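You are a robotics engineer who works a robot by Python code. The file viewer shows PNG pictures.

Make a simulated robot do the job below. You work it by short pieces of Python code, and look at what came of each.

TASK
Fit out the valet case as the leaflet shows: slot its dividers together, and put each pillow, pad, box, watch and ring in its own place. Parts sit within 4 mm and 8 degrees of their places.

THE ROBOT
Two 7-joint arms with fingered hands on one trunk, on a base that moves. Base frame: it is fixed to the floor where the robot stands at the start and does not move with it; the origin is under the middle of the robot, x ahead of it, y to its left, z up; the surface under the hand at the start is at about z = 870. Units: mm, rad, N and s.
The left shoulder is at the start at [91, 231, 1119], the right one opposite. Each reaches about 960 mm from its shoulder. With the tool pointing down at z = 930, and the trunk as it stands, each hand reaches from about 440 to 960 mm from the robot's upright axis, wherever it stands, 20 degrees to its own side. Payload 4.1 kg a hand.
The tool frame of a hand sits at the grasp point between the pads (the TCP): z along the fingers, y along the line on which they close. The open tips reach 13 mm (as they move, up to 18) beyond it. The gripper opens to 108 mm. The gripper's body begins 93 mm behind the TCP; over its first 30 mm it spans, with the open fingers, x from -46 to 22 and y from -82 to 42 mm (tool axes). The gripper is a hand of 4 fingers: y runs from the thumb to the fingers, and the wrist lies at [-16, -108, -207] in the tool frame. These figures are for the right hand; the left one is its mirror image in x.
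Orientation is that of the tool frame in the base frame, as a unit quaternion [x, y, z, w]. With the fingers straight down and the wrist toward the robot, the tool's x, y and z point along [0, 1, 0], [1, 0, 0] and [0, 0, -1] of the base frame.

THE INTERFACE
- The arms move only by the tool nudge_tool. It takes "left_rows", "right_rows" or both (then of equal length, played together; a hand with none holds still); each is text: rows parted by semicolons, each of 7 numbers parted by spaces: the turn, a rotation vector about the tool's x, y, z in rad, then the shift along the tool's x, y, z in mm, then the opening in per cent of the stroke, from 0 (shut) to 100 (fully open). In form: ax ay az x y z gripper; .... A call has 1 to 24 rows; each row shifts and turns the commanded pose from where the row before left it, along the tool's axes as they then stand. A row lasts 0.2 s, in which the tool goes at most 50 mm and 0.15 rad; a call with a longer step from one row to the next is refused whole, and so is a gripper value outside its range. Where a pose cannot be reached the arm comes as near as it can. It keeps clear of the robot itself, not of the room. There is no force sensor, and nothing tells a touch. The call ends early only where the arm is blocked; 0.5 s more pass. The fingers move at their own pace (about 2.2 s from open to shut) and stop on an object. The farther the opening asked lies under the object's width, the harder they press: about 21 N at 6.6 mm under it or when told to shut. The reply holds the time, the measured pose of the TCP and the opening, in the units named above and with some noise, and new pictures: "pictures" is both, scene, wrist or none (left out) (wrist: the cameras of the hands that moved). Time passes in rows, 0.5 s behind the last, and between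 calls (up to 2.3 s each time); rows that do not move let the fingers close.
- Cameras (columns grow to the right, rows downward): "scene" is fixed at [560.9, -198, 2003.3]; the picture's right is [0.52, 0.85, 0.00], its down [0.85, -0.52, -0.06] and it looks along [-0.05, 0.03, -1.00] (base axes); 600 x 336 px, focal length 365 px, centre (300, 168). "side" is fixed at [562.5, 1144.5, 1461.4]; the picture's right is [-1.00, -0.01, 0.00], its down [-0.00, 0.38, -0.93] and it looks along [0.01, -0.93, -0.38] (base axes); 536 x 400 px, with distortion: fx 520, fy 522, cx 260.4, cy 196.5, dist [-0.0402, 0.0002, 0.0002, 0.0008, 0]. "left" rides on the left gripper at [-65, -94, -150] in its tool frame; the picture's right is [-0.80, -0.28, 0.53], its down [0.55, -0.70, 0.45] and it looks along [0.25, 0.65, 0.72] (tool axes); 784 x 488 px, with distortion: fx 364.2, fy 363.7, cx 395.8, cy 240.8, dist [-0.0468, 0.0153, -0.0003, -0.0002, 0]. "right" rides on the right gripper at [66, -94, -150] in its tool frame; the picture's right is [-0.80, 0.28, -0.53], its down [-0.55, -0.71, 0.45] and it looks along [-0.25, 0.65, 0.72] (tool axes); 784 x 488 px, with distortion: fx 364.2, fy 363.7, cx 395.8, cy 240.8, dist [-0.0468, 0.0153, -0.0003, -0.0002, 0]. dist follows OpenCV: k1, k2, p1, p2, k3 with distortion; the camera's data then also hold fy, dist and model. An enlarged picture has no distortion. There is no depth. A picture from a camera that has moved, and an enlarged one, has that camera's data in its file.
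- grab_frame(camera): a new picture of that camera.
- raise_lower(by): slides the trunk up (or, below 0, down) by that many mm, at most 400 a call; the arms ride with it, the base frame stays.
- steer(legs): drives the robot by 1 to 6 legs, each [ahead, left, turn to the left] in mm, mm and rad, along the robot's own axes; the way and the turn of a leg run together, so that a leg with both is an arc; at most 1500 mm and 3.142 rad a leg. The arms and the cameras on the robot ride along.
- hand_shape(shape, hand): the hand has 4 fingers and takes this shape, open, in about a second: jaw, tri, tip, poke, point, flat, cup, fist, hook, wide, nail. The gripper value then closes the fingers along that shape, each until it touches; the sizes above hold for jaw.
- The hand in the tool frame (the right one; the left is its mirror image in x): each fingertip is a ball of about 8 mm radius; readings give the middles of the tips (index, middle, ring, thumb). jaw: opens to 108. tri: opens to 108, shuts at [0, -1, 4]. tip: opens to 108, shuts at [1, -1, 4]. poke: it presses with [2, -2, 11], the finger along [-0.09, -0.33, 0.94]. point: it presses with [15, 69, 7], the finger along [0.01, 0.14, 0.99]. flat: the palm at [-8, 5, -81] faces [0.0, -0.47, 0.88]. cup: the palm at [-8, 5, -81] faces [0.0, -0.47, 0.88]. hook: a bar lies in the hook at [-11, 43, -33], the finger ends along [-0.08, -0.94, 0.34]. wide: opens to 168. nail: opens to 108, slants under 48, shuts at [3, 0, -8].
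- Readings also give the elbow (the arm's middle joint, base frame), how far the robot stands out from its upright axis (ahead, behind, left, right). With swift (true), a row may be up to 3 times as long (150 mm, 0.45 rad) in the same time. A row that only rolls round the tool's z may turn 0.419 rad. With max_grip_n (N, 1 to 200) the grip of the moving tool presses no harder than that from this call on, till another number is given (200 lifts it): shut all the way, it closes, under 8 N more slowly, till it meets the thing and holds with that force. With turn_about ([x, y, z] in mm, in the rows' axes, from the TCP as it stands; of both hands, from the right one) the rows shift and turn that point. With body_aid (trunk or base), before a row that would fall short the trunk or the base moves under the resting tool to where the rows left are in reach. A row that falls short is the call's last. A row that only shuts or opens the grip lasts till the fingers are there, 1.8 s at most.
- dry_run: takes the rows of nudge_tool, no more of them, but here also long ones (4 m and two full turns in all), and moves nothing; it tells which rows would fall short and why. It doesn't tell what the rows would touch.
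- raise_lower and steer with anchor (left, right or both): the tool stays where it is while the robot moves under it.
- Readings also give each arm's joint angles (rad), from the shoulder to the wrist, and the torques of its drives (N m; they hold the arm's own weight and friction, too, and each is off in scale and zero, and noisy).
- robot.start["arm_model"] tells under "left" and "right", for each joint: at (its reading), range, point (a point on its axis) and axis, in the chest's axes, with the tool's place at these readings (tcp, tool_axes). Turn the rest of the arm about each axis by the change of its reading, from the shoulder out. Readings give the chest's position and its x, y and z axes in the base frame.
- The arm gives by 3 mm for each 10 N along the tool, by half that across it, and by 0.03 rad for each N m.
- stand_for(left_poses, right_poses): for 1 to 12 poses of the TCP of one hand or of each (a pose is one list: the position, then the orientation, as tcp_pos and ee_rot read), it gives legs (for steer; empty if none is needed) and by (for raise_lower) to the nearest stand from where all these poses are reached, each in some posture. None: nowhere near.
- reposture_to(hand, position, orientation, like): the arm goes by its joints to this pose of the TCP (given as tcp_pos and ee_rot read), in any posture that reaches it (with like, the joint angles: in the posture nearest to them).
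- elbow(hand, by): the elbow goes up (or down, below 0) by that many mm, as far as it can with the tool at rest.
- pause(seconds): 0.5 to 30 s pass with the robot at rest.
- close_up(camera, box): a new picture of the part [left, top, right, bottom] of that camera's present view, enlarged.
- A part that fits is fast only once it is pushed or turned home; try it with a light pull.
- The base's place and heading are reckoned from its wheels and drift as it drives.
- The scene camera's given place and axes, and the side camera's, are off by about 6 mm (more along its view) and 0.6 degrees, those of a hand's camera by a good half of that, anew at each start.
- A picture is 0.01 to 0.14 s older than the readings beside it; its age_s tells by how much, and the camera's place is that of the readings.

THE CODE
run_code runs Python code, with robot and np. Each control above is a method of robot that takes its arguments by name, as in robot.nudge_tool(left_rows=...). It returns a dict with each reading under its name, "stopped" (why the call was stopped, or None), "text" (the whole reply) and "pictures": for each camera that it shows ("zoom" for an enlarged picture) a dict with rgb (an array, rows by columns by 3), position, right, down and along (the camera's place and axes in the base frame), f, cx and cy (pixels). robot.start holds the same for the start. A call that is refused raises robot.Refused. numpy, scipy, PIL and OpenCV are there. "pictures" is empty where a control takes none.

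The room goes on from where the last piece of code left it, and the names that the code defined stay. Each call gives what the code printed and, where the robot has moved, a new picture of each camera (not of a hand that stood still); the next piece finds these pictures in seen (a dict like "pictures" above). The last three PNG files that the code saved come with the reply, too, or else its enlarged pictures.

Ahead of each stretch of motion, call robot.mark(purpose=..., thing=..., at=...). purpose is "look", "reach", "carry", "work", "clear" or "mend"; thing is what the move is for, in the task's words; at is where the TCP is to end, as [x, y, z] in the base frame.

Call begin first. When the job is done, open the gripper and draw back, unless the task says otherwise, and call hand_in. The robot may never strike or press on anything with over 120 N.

Request:
begin()

```text
The code runs in /workdir/runs/start0.
t: 0.0
left_tcp_pos: [673.9, 11.1, 1186.3]
left_ee_rot: [0.707, 0.707, -0.001, -0.002]
left_grip_width: 107.6
left_shape: jaw
left_fingertips: [[-9.3, 61.0, 3.6], [10.1, 60.8, 3.7], [27.5, 62.2, 0.3], [7.1, -61.2, 1.8]]
left_joint angles: [1.785, 0.677, -0.995, 1.648, 1.264, -1.754, 1.279]
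left_joint torques: [22.57, 8.6, 9.54, -2.6, -1.52, 0.25, 0.03]
left_elbow: [443.5, 315.7, 1243.6]
right_tcp_pos: [393.8, -402.9, 1140.6]
right_ee_rot: [0.706, 0.708, 0.0, -0.001]
right_grip_width: 107.9
right_shape: jaw
right_fingertips: [[8.5, 61.1, 4.2], [-10.1, 62.4, 3.7], [-27.4, 62.4, 0.2], [-7.0, -60.9, 2.2]]
right_joint angles: [0.065, 1.682, 0.757, 2.028, -1.422, 1.684, -2.592]
right_joint torques: [5.83, 14.97, 6.86, -1.94, 0.32, -0.54, -0.02]
right_elbow: [97.0, -617.4, 1156.9]
trunk travel left (down, up): [-600.0, 340.0]
robot x, y, heading: [1.9, 2.2, 0.003]
stands out: [756.0, 289.0, 383.0, 691.0]
chest position: [3.8, -0.6, 1092.5]
chest axes: [[1.0, 0.0, -0.0034], [0.0, 1.0, 0.0018], [0.0034, -0.0018, 1.0]]
at 0 s; pictures: scene, right, left, side
```

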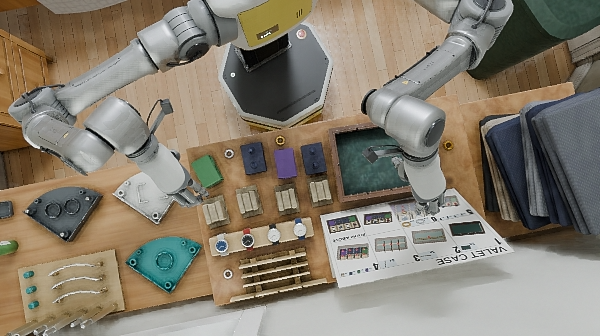

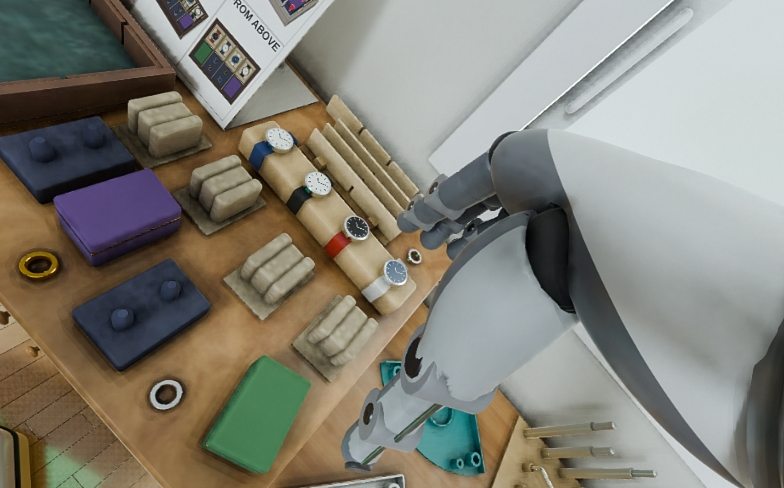

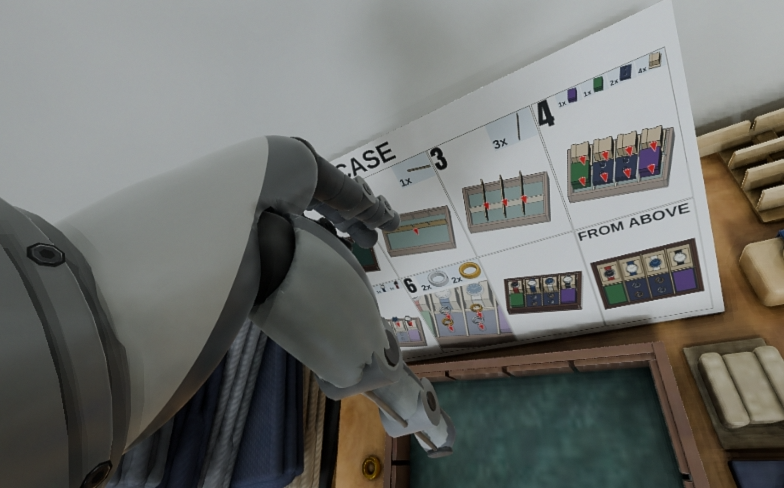

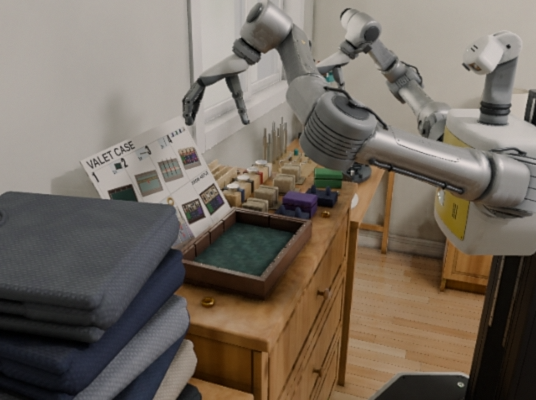

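```python
print(robot.start.keys())
for k,v in robot.start['pictures'].items():
    print(k, {a:b for a,b in v.items() if a!='rgb'}, v['rgb'].shape)
print(robot.start['arm_model'])
r=robot.close_up(camera='left', box=[540,30,720,220])
print({a:b for a,b in r['pictures']['zoom'].items() if a!='rgb'}, r['pictures']['zoom']['rgb'].shape)
r=robot.close_up(camera='left', box=[570,210,730,340])
r=robot.close_up(camera='left', box=[380,240,600,360])
```

```text
dict_keys(['stopped', 'text', 't', 'left_tcp_pos', 'left_ee_rot', 'left_grip_width', 'left_shape', 'left_fingertips', 'left_joint angles', 'left_joint torques', 'left_elbow', 'right_tcp_pos', 'right_ee_rot', 'right_grip_width', 'right_shape', 'right_fingertips', 'right_joint angles', 'right_joint torques', 'right_elbow', 'trunk travel left (down, up)', 'robot x, y, heading', 'stands out', 'chest position', 'chest axes', 'pictures', 'arm_model'])
scene {'position': array([ 560.9, -198. , 2003.3]), 'right': array([0.5214, 0.8533, 0.    ]), 'down': array([ 0.8517, -0.5205, -0.0601]), 'along': array([-0.0513,  0.0313, -0.9982]), 'f': 364.9, 'cx': 300.0, 'cy': 168.0, 'age_s': 0.04} (336, 600, 3)
right {'position': array([ 300.3, -338.2, 1291. ]), 'right': array([ 0.2848, -0.7981,  0.531 ]), 'down': array([-0.7054, -0.5497, -0.4476]), 'along': array([ 0.6491, -0.2471, -0.7194]), 'f': 364.2, 'cx': 395.8, 'cy': 240.8, 'fy': 363.7, 'dist': array([-0.0468,  0.0153, -0.0003, -0.0002,  0.    ]), 'model': 'radial', 'age_s': 0.033} (488, 784, 3)
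left {'position': array([ 580.4,  -54.4, 1337.9]), 'right': array([-0.2834, -0.7976, -0.5326]), 'down': array([-0.7064,  0.5491, -0.4466]), 'along': array([ 0.6486,  0.2497, -0.719 ]), 'f': 364.2, 'cx': 395.8, 'cy': 240.8, 'fy': 363.7, 'dist': array([-0.0468,  0.0153, -0.0003, -0.0002,  0.    ]), 'model': 'radial', 'age_s': 0.026} (488, 784, 3)
side {'position': array([ 562.5, 1144.5, 1461.4]), 'right': array([-0.9999, -0.0126,  0.    ]), 'down': array([-0.0048,  0.3778, -0.9259]), 'along': array([ 0.0117, -0.9258, -0.3779]), 'f': 520.0, 'cx': 260.4, 'cy': 196.5, 'fy': 522.0, 'dist': array([-0.0402,  0.0002,  0.0002,  0.0008,  0.    ]), 'model': 'radial', 'age_s': 0.028} (400, 536, 3)
{'left': {'at': [1.78547, 0.67649, -0.99554, 1.64742, 1.26292, -1.75423, 1.2802], 'range': [[-1.15192, 2.96706], [-0.40143, 2.56563], [-2.56563, 2.56563], [0.03491, 2.51327], [-2.86234, 2.86234], [-2.00713, 2.00713], [-3.00197, 3.00197]], 'point': [[66.3, 167.6, 0.2], [87.5, 233.4, 25.4], [191.7, 267.1, 59.9], [440.8, 316.6, 151.3], [481.8, 224.2, 195.2], [557.1, 31.7, 304.4], [590.5, 31.7, 260.7]], 'axis': [[0.001, -0.9559, -0.2938], [-0.2163, -0.2871, 0.9332], [-0.9076, -0.2931, -0.3005], [0.3772, -0.2553, -0.8902], [-0.1142, 0.9411, -0.3183], [-0.7616, -0.2887, -0.5802], [-0.6064, 0.0015, 0.7952]], 'slides': [False, False, False, False, False, False, False], 'tcp': [666.6, 15.1, 98.1], 'tool_axes': [[-0.0009, 1.0, -0.0025], [1.0, 0.0009, 0.0057], [0.0057, -0.0025, -1.0]]}, 'right': {'at': [0.06423, 1.6825, 0.7566, 2.02825, -1.42157, 1.68424, -2.59216], 'range': [[-1.15192, 2.96706], [-0.40143, 2.56563], [-2.56563, 2.56563], [0.03491, 2.51327], [-2.86234, 2.86234], [-2.00713, 2.00713], [-3.00197, 3.00197]], 'point': [[66.3, -163.7, 0.8], [67.7, -237.3, 1.0], [69.0, -351.4, 14.0], [93.6, -614.8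, 67.5], [167.3, -586.7, 144.5], [275.9, -414.3, 259.0], [309.3, -414.3, 215.3]], 'axis': [[-0.001, -0.9548, 0.2972], [-0.9977, -0.0191, -0.0646], [0.0116, -0.9935, 0.1136], [-0.7332, 0.0688, 0.6765], [0.6049, 0.5206, 0.6026], [-0.4162, 0.8518, -0.318], [0.606, -0.0009, -0.7955]], 'slides': [False, False, False, False, False, False, False], 'tcp': [385.2, -398.4, 52.6], 'tool_axes': [[-0.0011, 1.0, -0.0019], [1.0, 0.0011, 0.0052], [0.0052, -0.0019, -1.0]]}}
{'position': array([ 580.4,  -54.4, 1337.9]), 'right': array([-0.2834, -0.7976, -0.5326]), 'down': array([-0.7064,  0.5491, -0.4466]), 'along': array([ 0.6486,  0.2497, -0.719 ]), 'f': 901.0, 'cx': -203.1, 'cy': 540.3, 'age_s': 0.026} (488, 784, 3)
at 0 s; pictures: 002_zoom.png, 003_zoom.png, 004_zoom.png
```

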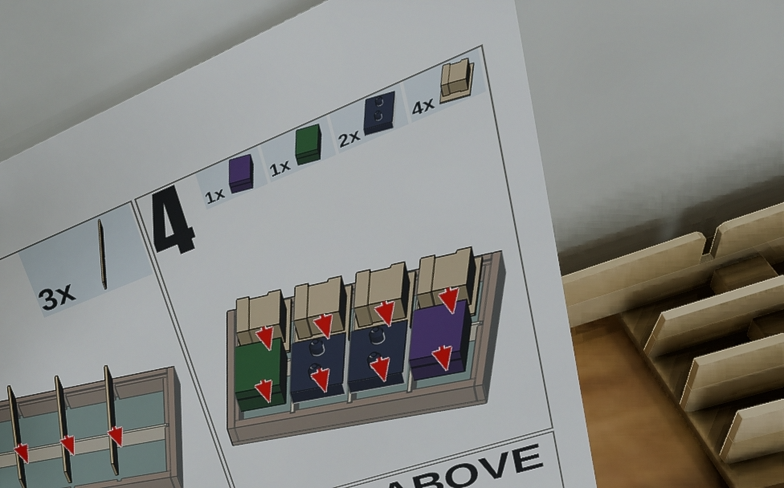

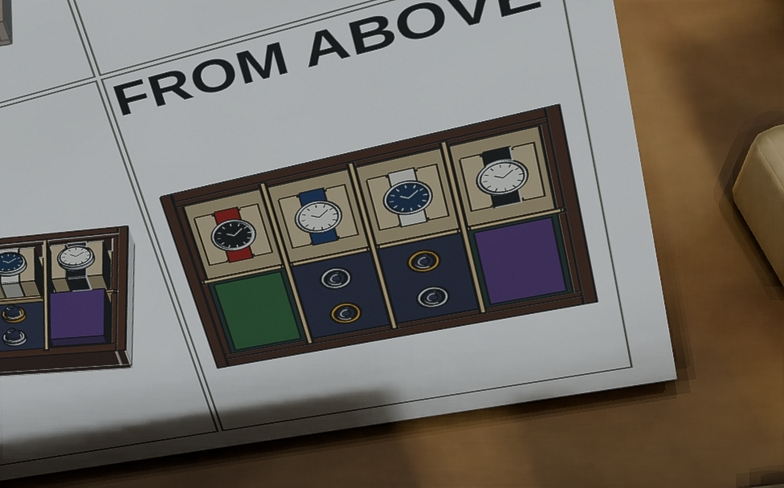

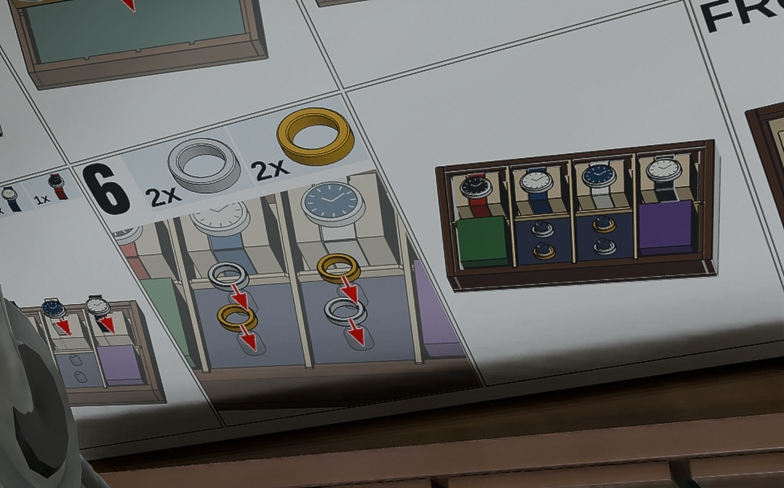

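```python
r=robot.close_up(camera='left', box=[370,110,570,270])
r=robot.close_up(camera='scene', box=[310,180,520,300])
r=robot.close_up(camera='side', box=[70,110,240,260])
```

```text
at 0 s; pictures: 005_zoom.png, 006_zoom.png, 007_zoom.png
```

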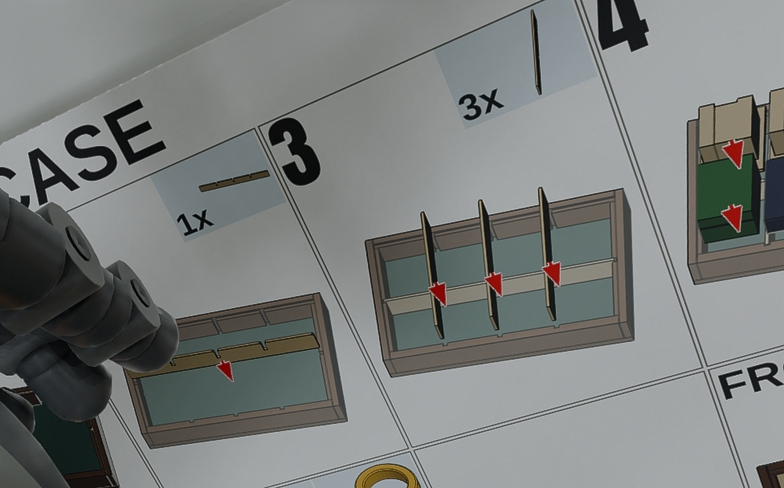

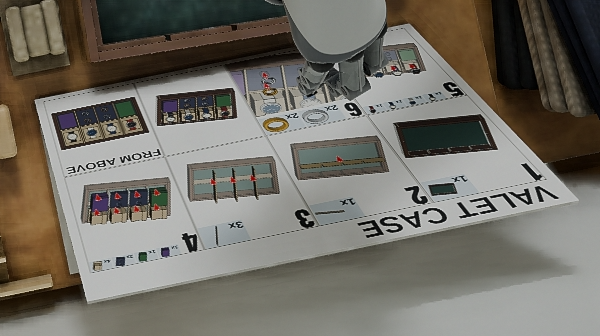

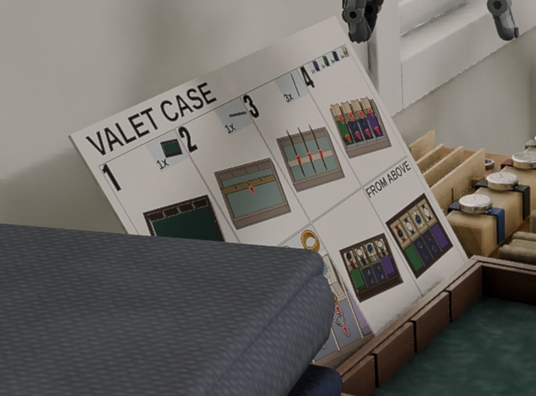

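```python
r=robot.close_up(camera='scene', box=[180,120,360,220])
r=robot.close_up(camera='scene', box=[190,210,370,310])
r=robot.close_up(camera='scene', box=[310,110,490,210])
```

```text
at 0 s; pictures: 008_zoom.png, 009_zoom.png, 010_zoom.png
```

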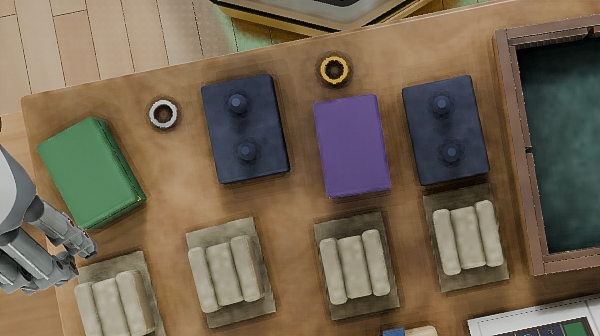

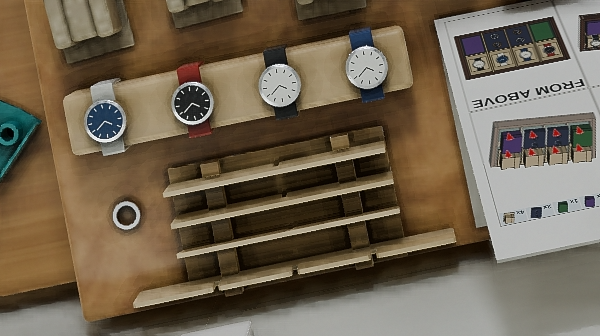

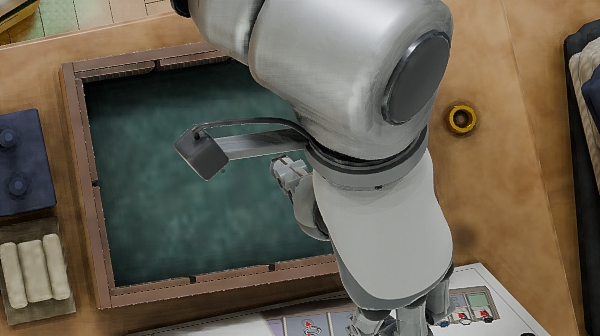

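```python
r=robot.close_up(camera='right', box=[220,80,440,320])
r=robot.close_up(camera='right', box=[0,80,270,290])
r=robot.close_up(camera='right', box=[60,230,400,480])
```

```text
at 0 s; pictures: 011_zoom.png, 012_zoom.png, 013_zoom.png
```

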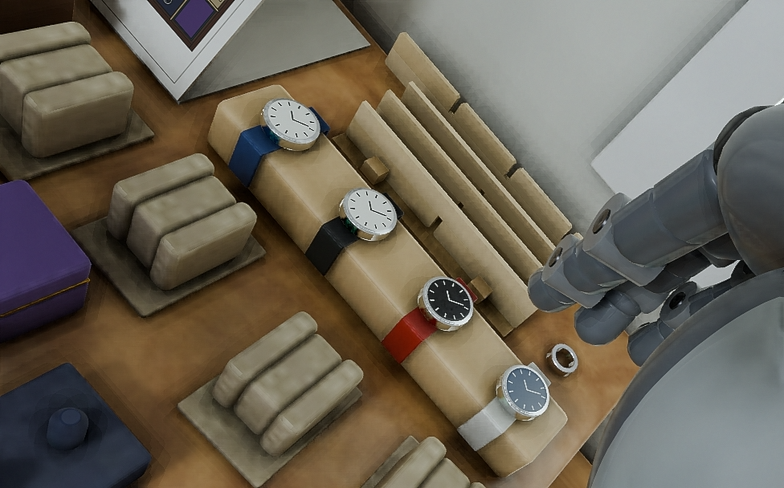

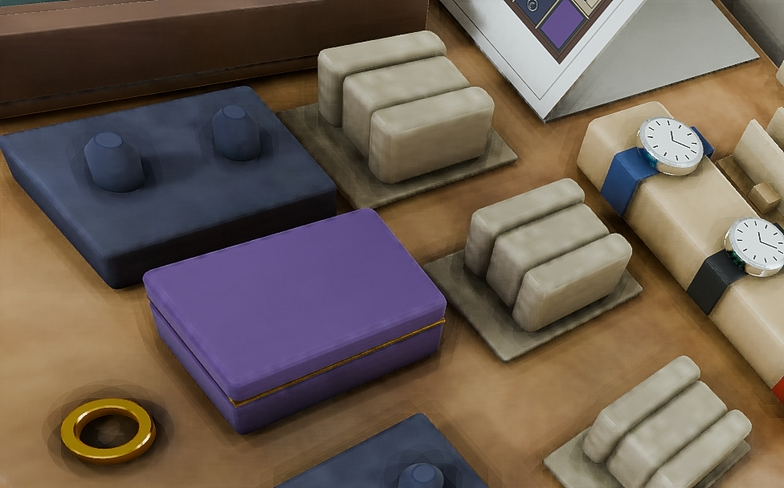

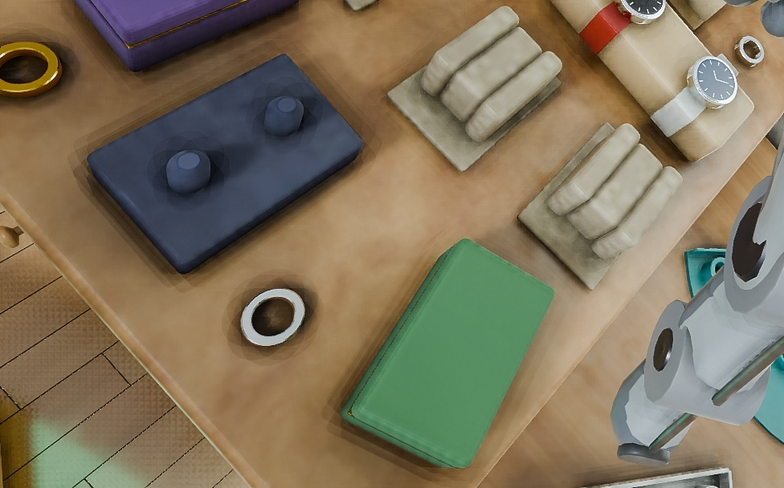

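```python
import cv2, pickle, os
from PIL import Image, ImageDraw
from scipy.spatial.transform import Rotation as Rot
from scipy.optimize import least_squares
np.set_printoptions(precision=2, suppress=True, linewidth=160)
def camR(p):
    R=np.array([p['right'],p['down'],p['along']],float).T
    u,s,vt=np.linalg.svd(R); return u@vt
def proj(p,X):
    X=np.asarray(X,float); c=(X-p['position'])@camR(p)
    x=c[...,0]/c[...,2]; y=c[...,1]/c[...,2]
    if 'dist' in p and p['dist'] is not None:
        k1,k2,p1,p2,k3=p['dist']; r2=x*x+y*y; d=1+k1*r2+k2*r2**2+k3*r2**3
        x,y=x*d+2*p1*x*y+p2*(r2+2*x*x), y*d+p1*(r2+2*y*y)+2*p2*x*y
    return np.stack([p['f']*x+p['cx'],p.get('fy',p['f'])*y+p['cy']],-1)
def ray(p,uv):
    x=(uv[0]-p['cx'])/p['f']; y=(uv[1]-p['cy'])/p.get('fy',p['f'])
    if 'dist' in p and p['dist'] is not None:
        x,y=cv2.undistortPoints(np.array([[[x,y]]],float),np.eye(3),np.array(p['dist'],float))[0,0]
    d=camR(p)@np.array([x,y,1.]); return d/np.linalg.norm(d)
def onz(p,uv,z):
    d=ray(p,uv); return p['position']+d*(z-p['position'][2])/d[2]
def tri(obs):
    A=np.zeros((3,3)); b=np.zeros(3)
    for p,uv in obs:
        d=ray(p,uv); M=np.eye(3)-np.outer(d,d); A+=M; b+=M@p['position']
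    X=np.linalg.solve(A,b)
    return X,[float(np.linalg.norm(np.cross(X-p['position'],ray(p,uv)))) for p,uv in obs]
def zoom(cam,box):
    return robot.close_up(camera=cam,box=[int(round(b)) for b in box])['pictures']['zoom']
def save(name,im):
    Image.fromarray(np.clip(im,0,255).astype(np.uint8)).save(name)
SIZE={'scene':(600,336),'side':(536,400),'left':(784,488),'right':(784,488)}
def mosaic(cam,box,k=4):
    W,H=SIZE[cam]; w,h=W/k,H/k
    out=[]
    nx=max(1,int(np.ceil((box[2]-box[0]-w)/(w*0.85)))+1); ny=max(1,int(np.ceil((box[3]-box[1]-h)/(h*0.85)))+1)
    for x in (np.linspace(box[0],box[2]-w,nx) if nx>1 else [(box[0]+box[2]-w)/2]):
        for y in (np.linspace(box[1],box[3]-h,ny) if ny>1 else [(box[1]+box[3]-h)/2]):
            x0=min(max(x,0),W-w); y0=min(max(y,0),H-h)
            out.append(zoom(cam,[x0,y0,x0+w,y0+h]))
    return out
def sample(pics,X):
    if isinstance(pics,dict): pics=[pics]
    acc=np.zeros(X.shape[:2]+(3,)); ws=np.zeros(X.shape[:2])
    for p in pics:
        uv=proj(p,X).astype(np.float32); H,W=p['rgb'].shape[:2]
        w=np.clip(np.minimum(np.minimum(uv[...,0],W-1-uv[...,0]),np.minimum(uv[...,1],H-1-uv[...,1])),0,40)
        w=w*(((X-p['position'])@p['along'])>0)
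        if w.max()<=0: continue
        im=cv2.remap(np.ascontiguousarray(p['rgb']),uv[...,0]-0.5,uv[...,1]-0.5,cv2.INTER_CUBIC,borderMode=cv2.BORDER_REPLICATE)
        acc+=im*w[...,None]; ws+=w
    return acc/np.maximum(ws,1e-6)[...,None]
S0=robot.start['pictures']
M0={'scene':mosaic('scene',[170,100,520,320],5),'right':mosaic('right',[0,0,460,488],4),'left':mosaic('left',[330,20,784,488],4),'side':mosaic('side',[160,150,370,320],5)}
print({k:len(v) for k,v in M0.items()})
def ortho(pics,xr,yr,z,s=1.5,grid=50):
    # up = +x, left = +y
    xs=np.arange(xr[1],xr[0],-1/s); ys=np.arange(yr[1],yr[0],-1/s)
    X=np.stack(np.broadcast_arrays(xs[:,None],ys[None,:],np.full((1,1),z,float)),-1)
    im=np.ascontiguousarray(np.clip(sample(pics,X),0,255).astype(np.uint8))
    if grid:
        for x in np.arange(np.ceil(xr[0]/grid)*grid,xr[1],grid):
            r=int((xr[1]-x)*s); cv2.line(im,(0,r),(12,r),(255,255,0),1); cv2.putText(im,str(int(x)),(14,r+4),0,0.4,(255,255,0),1)
            for y in np.arange(np.ceil(yr[0]/grid)*grid,yr[1],grid):
                c=int((yr[1]-y)*s); cv2.drawMarker(im,(c,r),(255,255,0),cv2.MARKER_CROSS,5,1)
        for y in np.arange(np.ceil(yr[0]/grid)*grid,yr[1],grid):
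            c=int((yr[1]-y)*s); cv2.line(im,(c,0),(c,12),(255,255,0),1); cv2.putText(im,str(int(y)),(c-12,24),0,0.4,(255,255,0),1)
    return im
save('o1.png',ortho(M0['scene'],(250,850),(-620,330),870,1.5))
save('o2.png',ortho(M0['right'],(250,850),(-620,330),870,1.5))
```

```text
{'scene': 16, 'right': 15, 'left': 15, 'side': 9}
at 0 s; pictures: o1.png, o2.png
```

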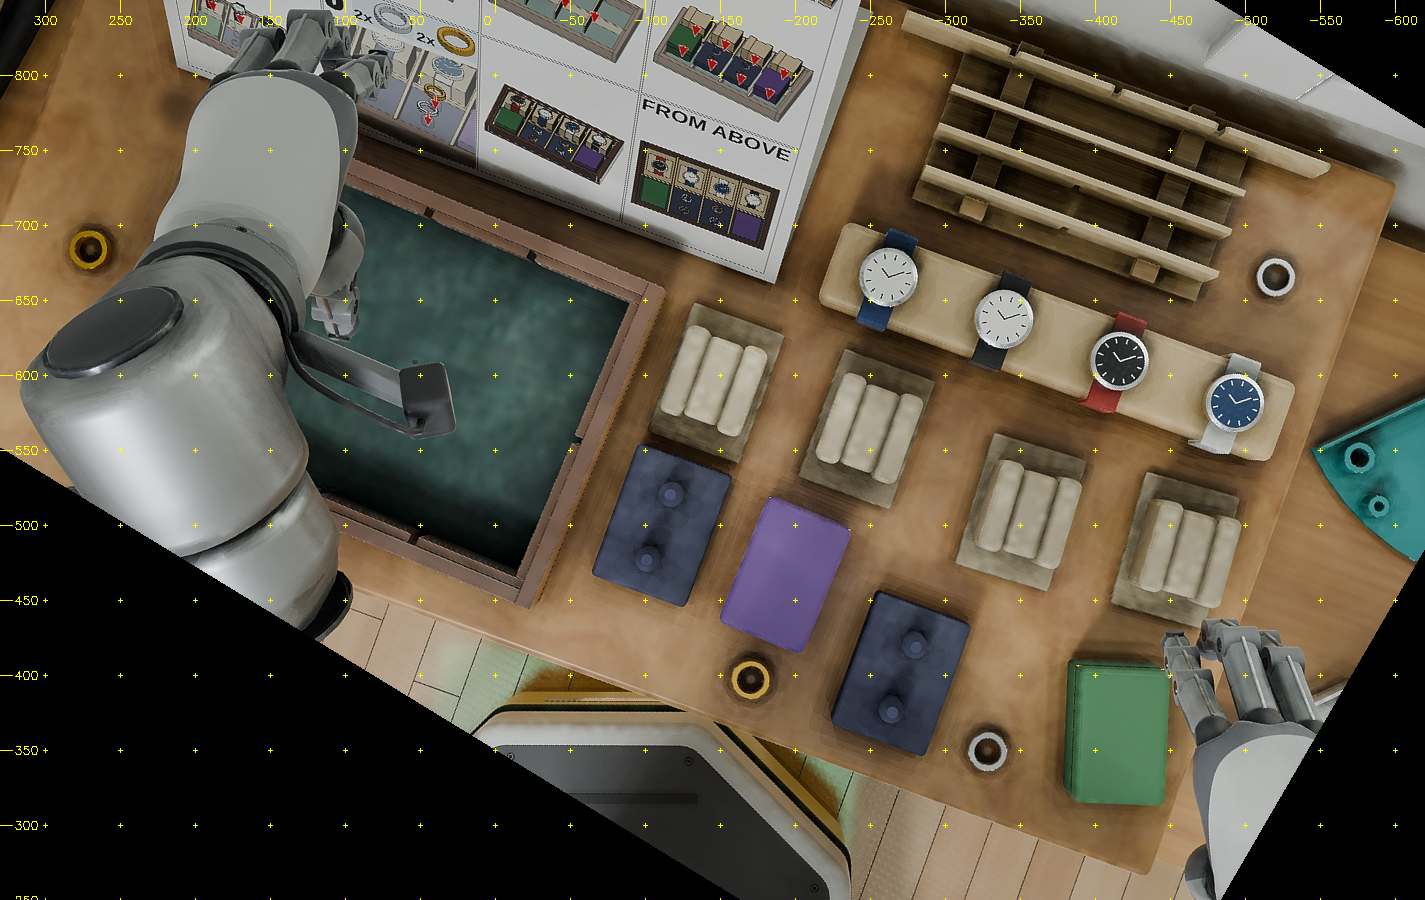

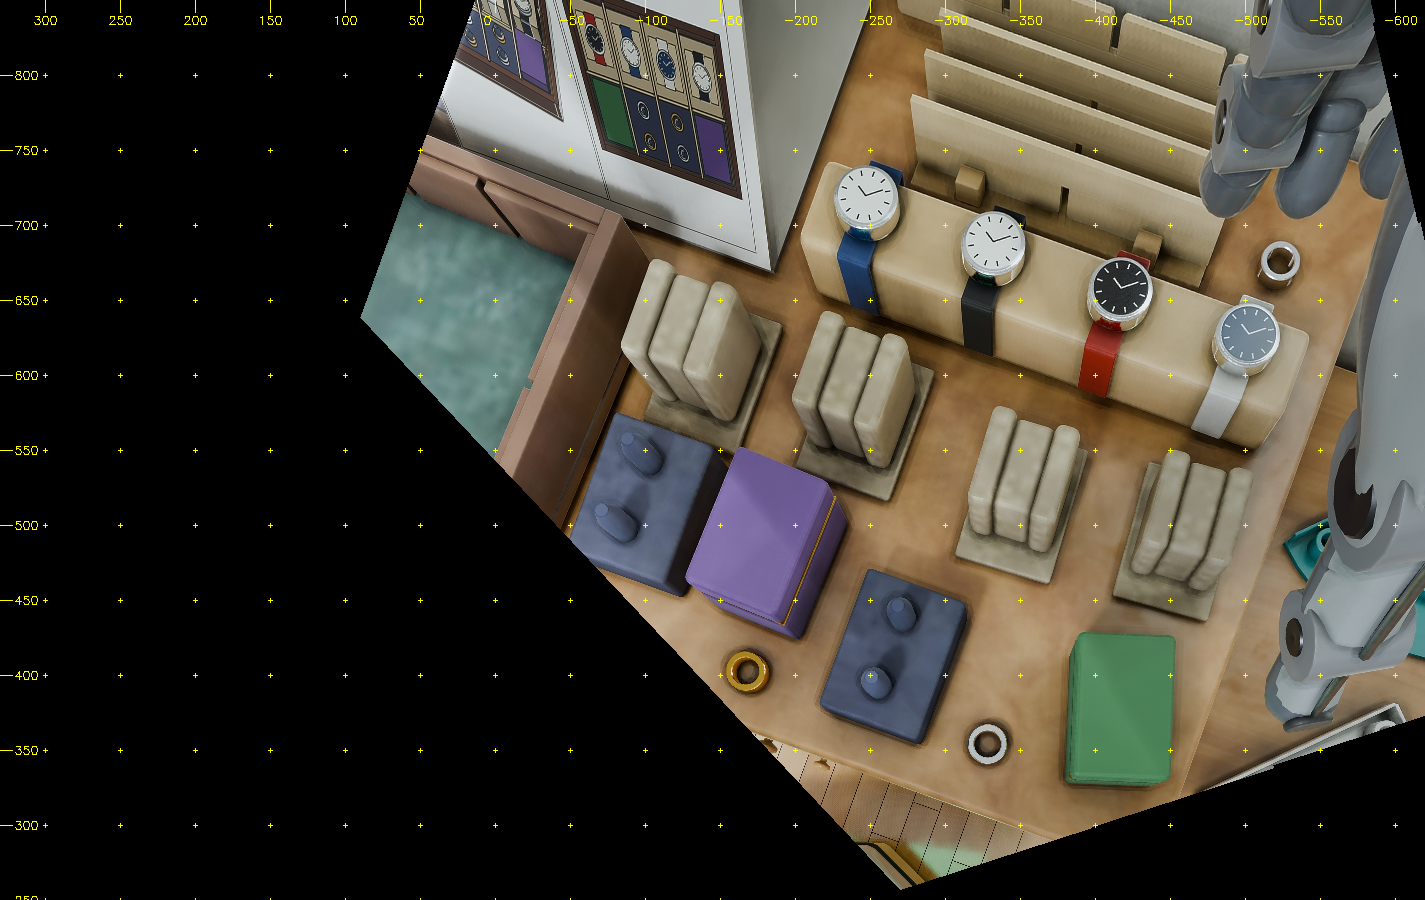

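```python
z1=zoom('right',[300,85,431,167]); z2=zoom('right',[300,150,450,260]); z3=zoom('scene',[222,243,342,310])
save('a.png',cv2.resize(z1['rgb'],None,fx=1.5,fy=1.5,interpolation=cv2.INTER_CUBIC))
save('b.png',cv2.resize(z2['rgb'],None,fx=1.5,fy=1.5,interpolation=cv2.INTER_CUBIC))
save('c.png',cv2.resize(z3['rgb'],None,fx=2,fy=2,interpolation=cv2.INTER_CUBIC))
```

```text
at 0 s; pictures: a.png, b.png, c.png
```

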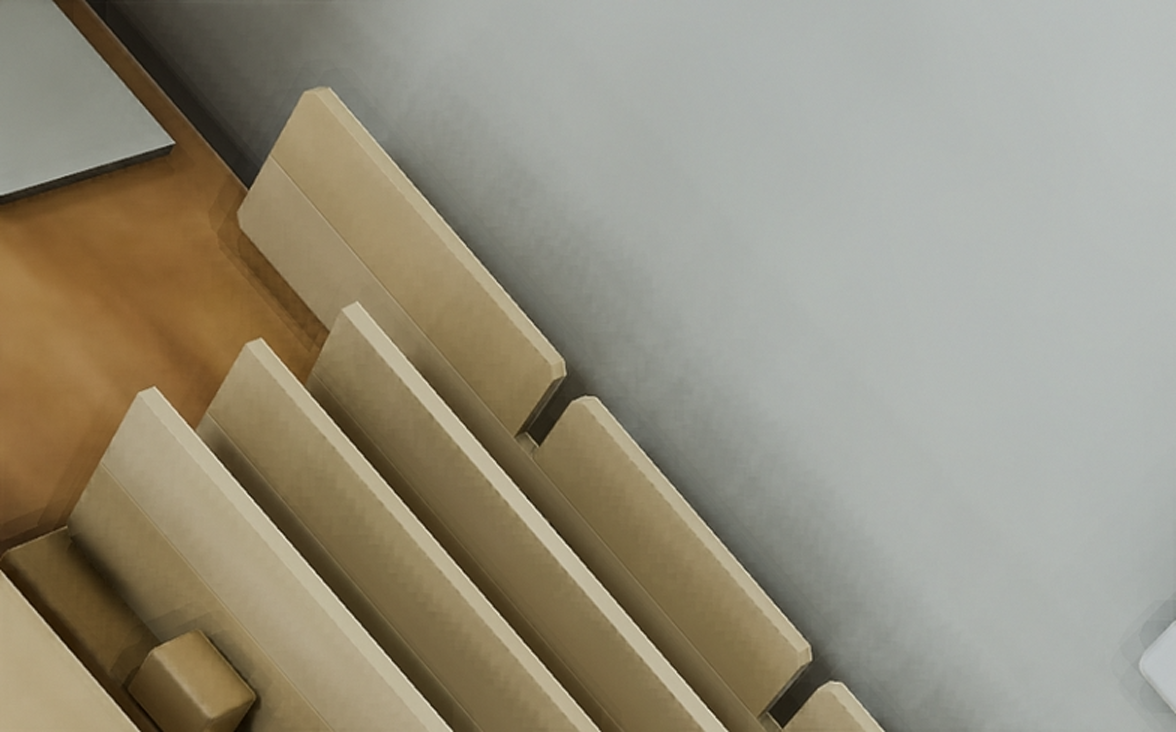

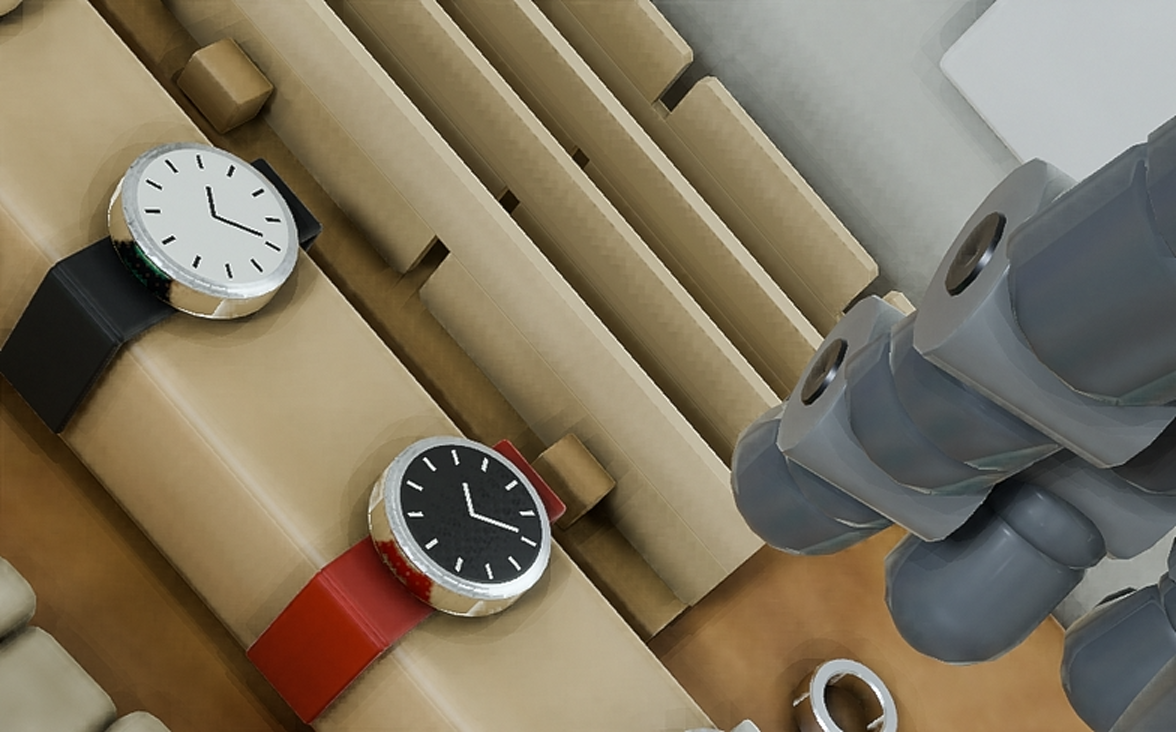

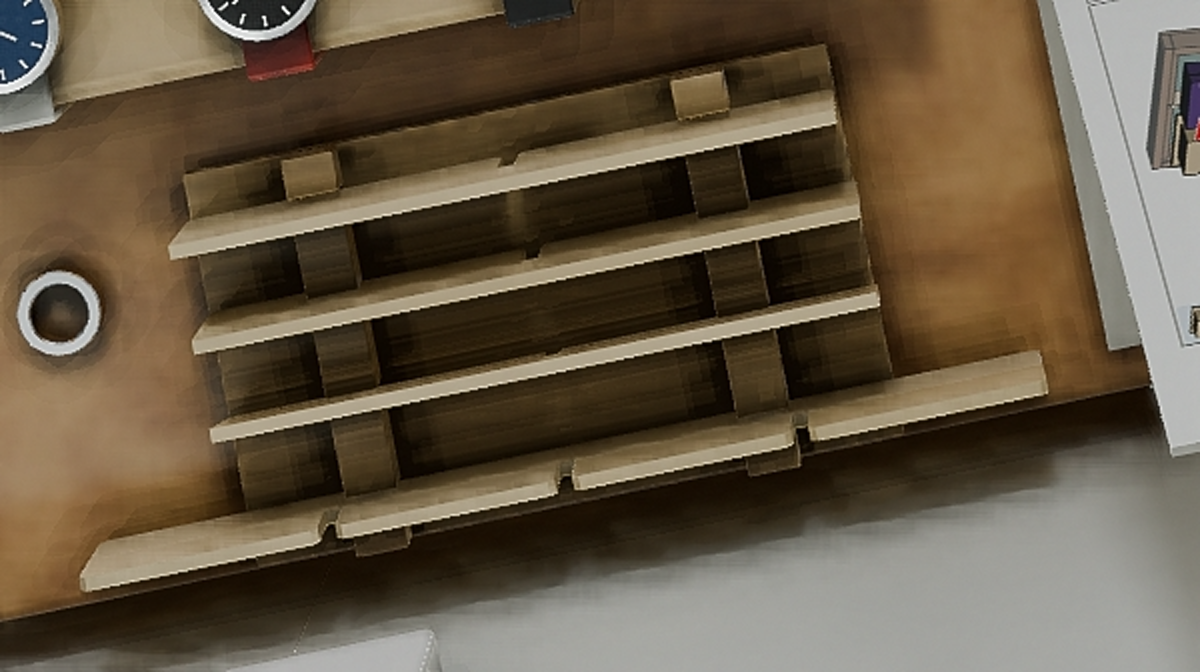

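```python
z4=zoom('side',[170,195,320,307]); z5=zoom('side',[205,150,345,235]); z6=zoom('left',[380,320,784,488])
save('a.png',cv2.resize(z4['rgb'],None,fx=2,fy=2,interpolation=cv2.INTER_CUBIC))
save('b.png',cv2.resize(z5['rgb'],None,fx=2,fy=2,interpolation=cv2.INTER_CUBIC))
save('c.png',cv2.resize(z6['rgb'],None,fx=1.5,fy=1.5,interpolation=cv2.INTER_CUBIC))
```

```text
at 0 s; pictures: a.png, b.png, c.png
```

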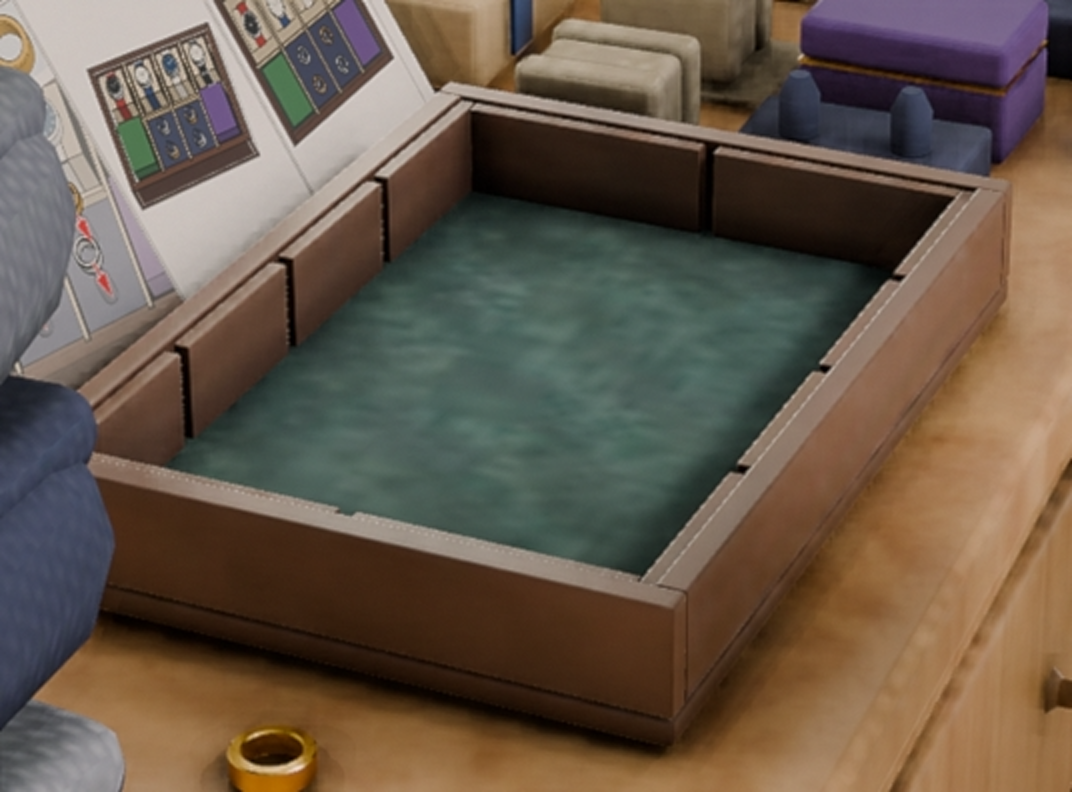

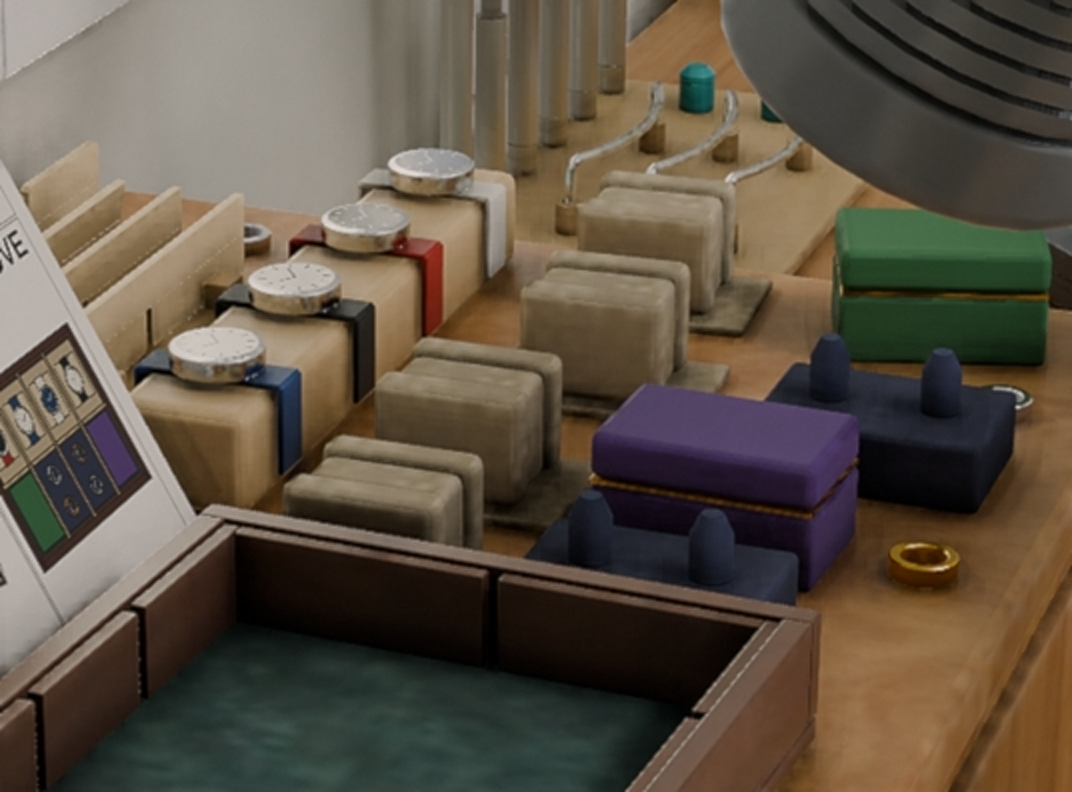

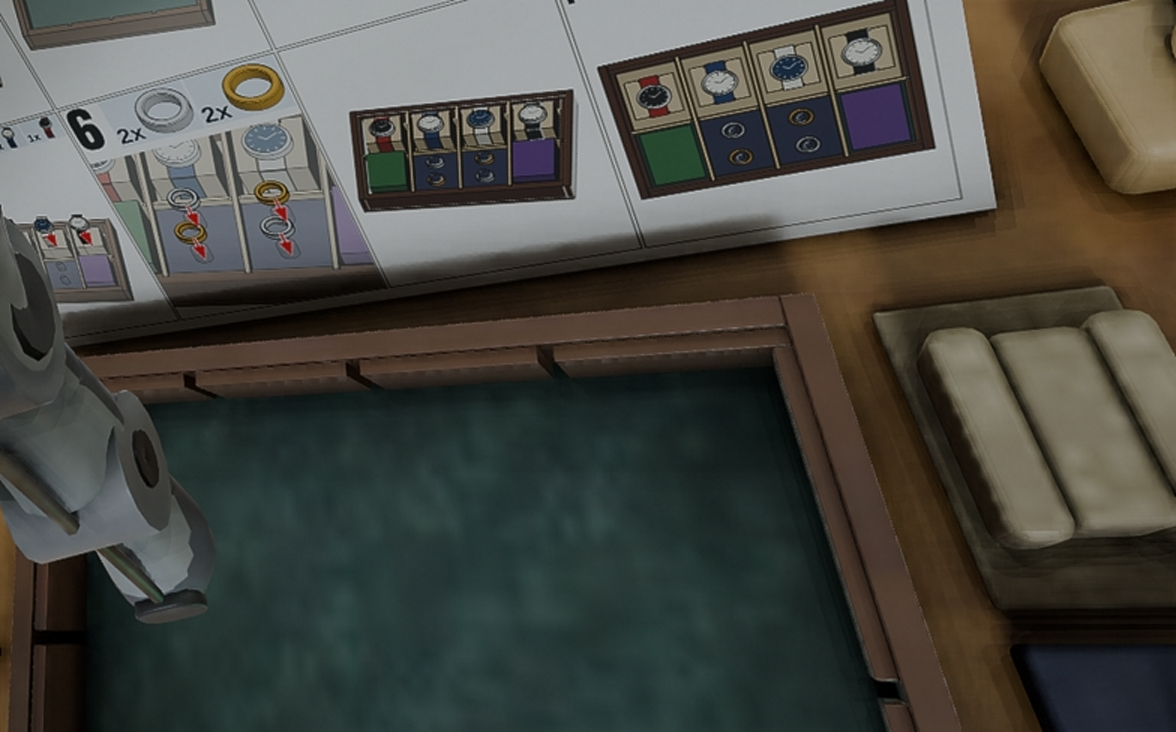

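```python
rs=[robot.grab_frame(camera='right') for i in range(4)]
print(rs[0].keys()); print(rs[0]['text'])
for r in rs: print(r['pictures']['right']['position'], r['pictures']['right']['along']*1000)
za=zoom('side',[170,35,290,135]); zb=zoom('right',[325,160,525,285]); zc=zoom('right',[300,360,480,480])
save('a.png',cv2.resize(za['rgb'],None,fx=2,fy=2,interpolation=cv2.INTER_CUBIC))
save('b.png',cv2.resize(zb['rgb'],None,fx=1.5,fy=1.5,interpolation=cv2.INTER_CUBIC))
save('c.png',cv2.resize(zc['rgb'],None,fx=1.5,fy=1.5,interpolation=cv2.INTER_CUBIC))
```

```text
dict_keys(['stopped', 'text', 'taken', 'pictures'])
taken
[ 300.3 -338.2 1291. ] [ 649.1 -247.1 -719.4]
[ 300.3 -338.2 1291. ] [ 649.1 -247.1 -719.4]
[ 300.3 -338.2 1291. ] [ 649.1 -247.1 -719.4]
[ 300.3 -338.2 1291. ] [ 649.1 -247.1 -719.4]
at 0 s; pictures: a.png, b.png, c.png
```

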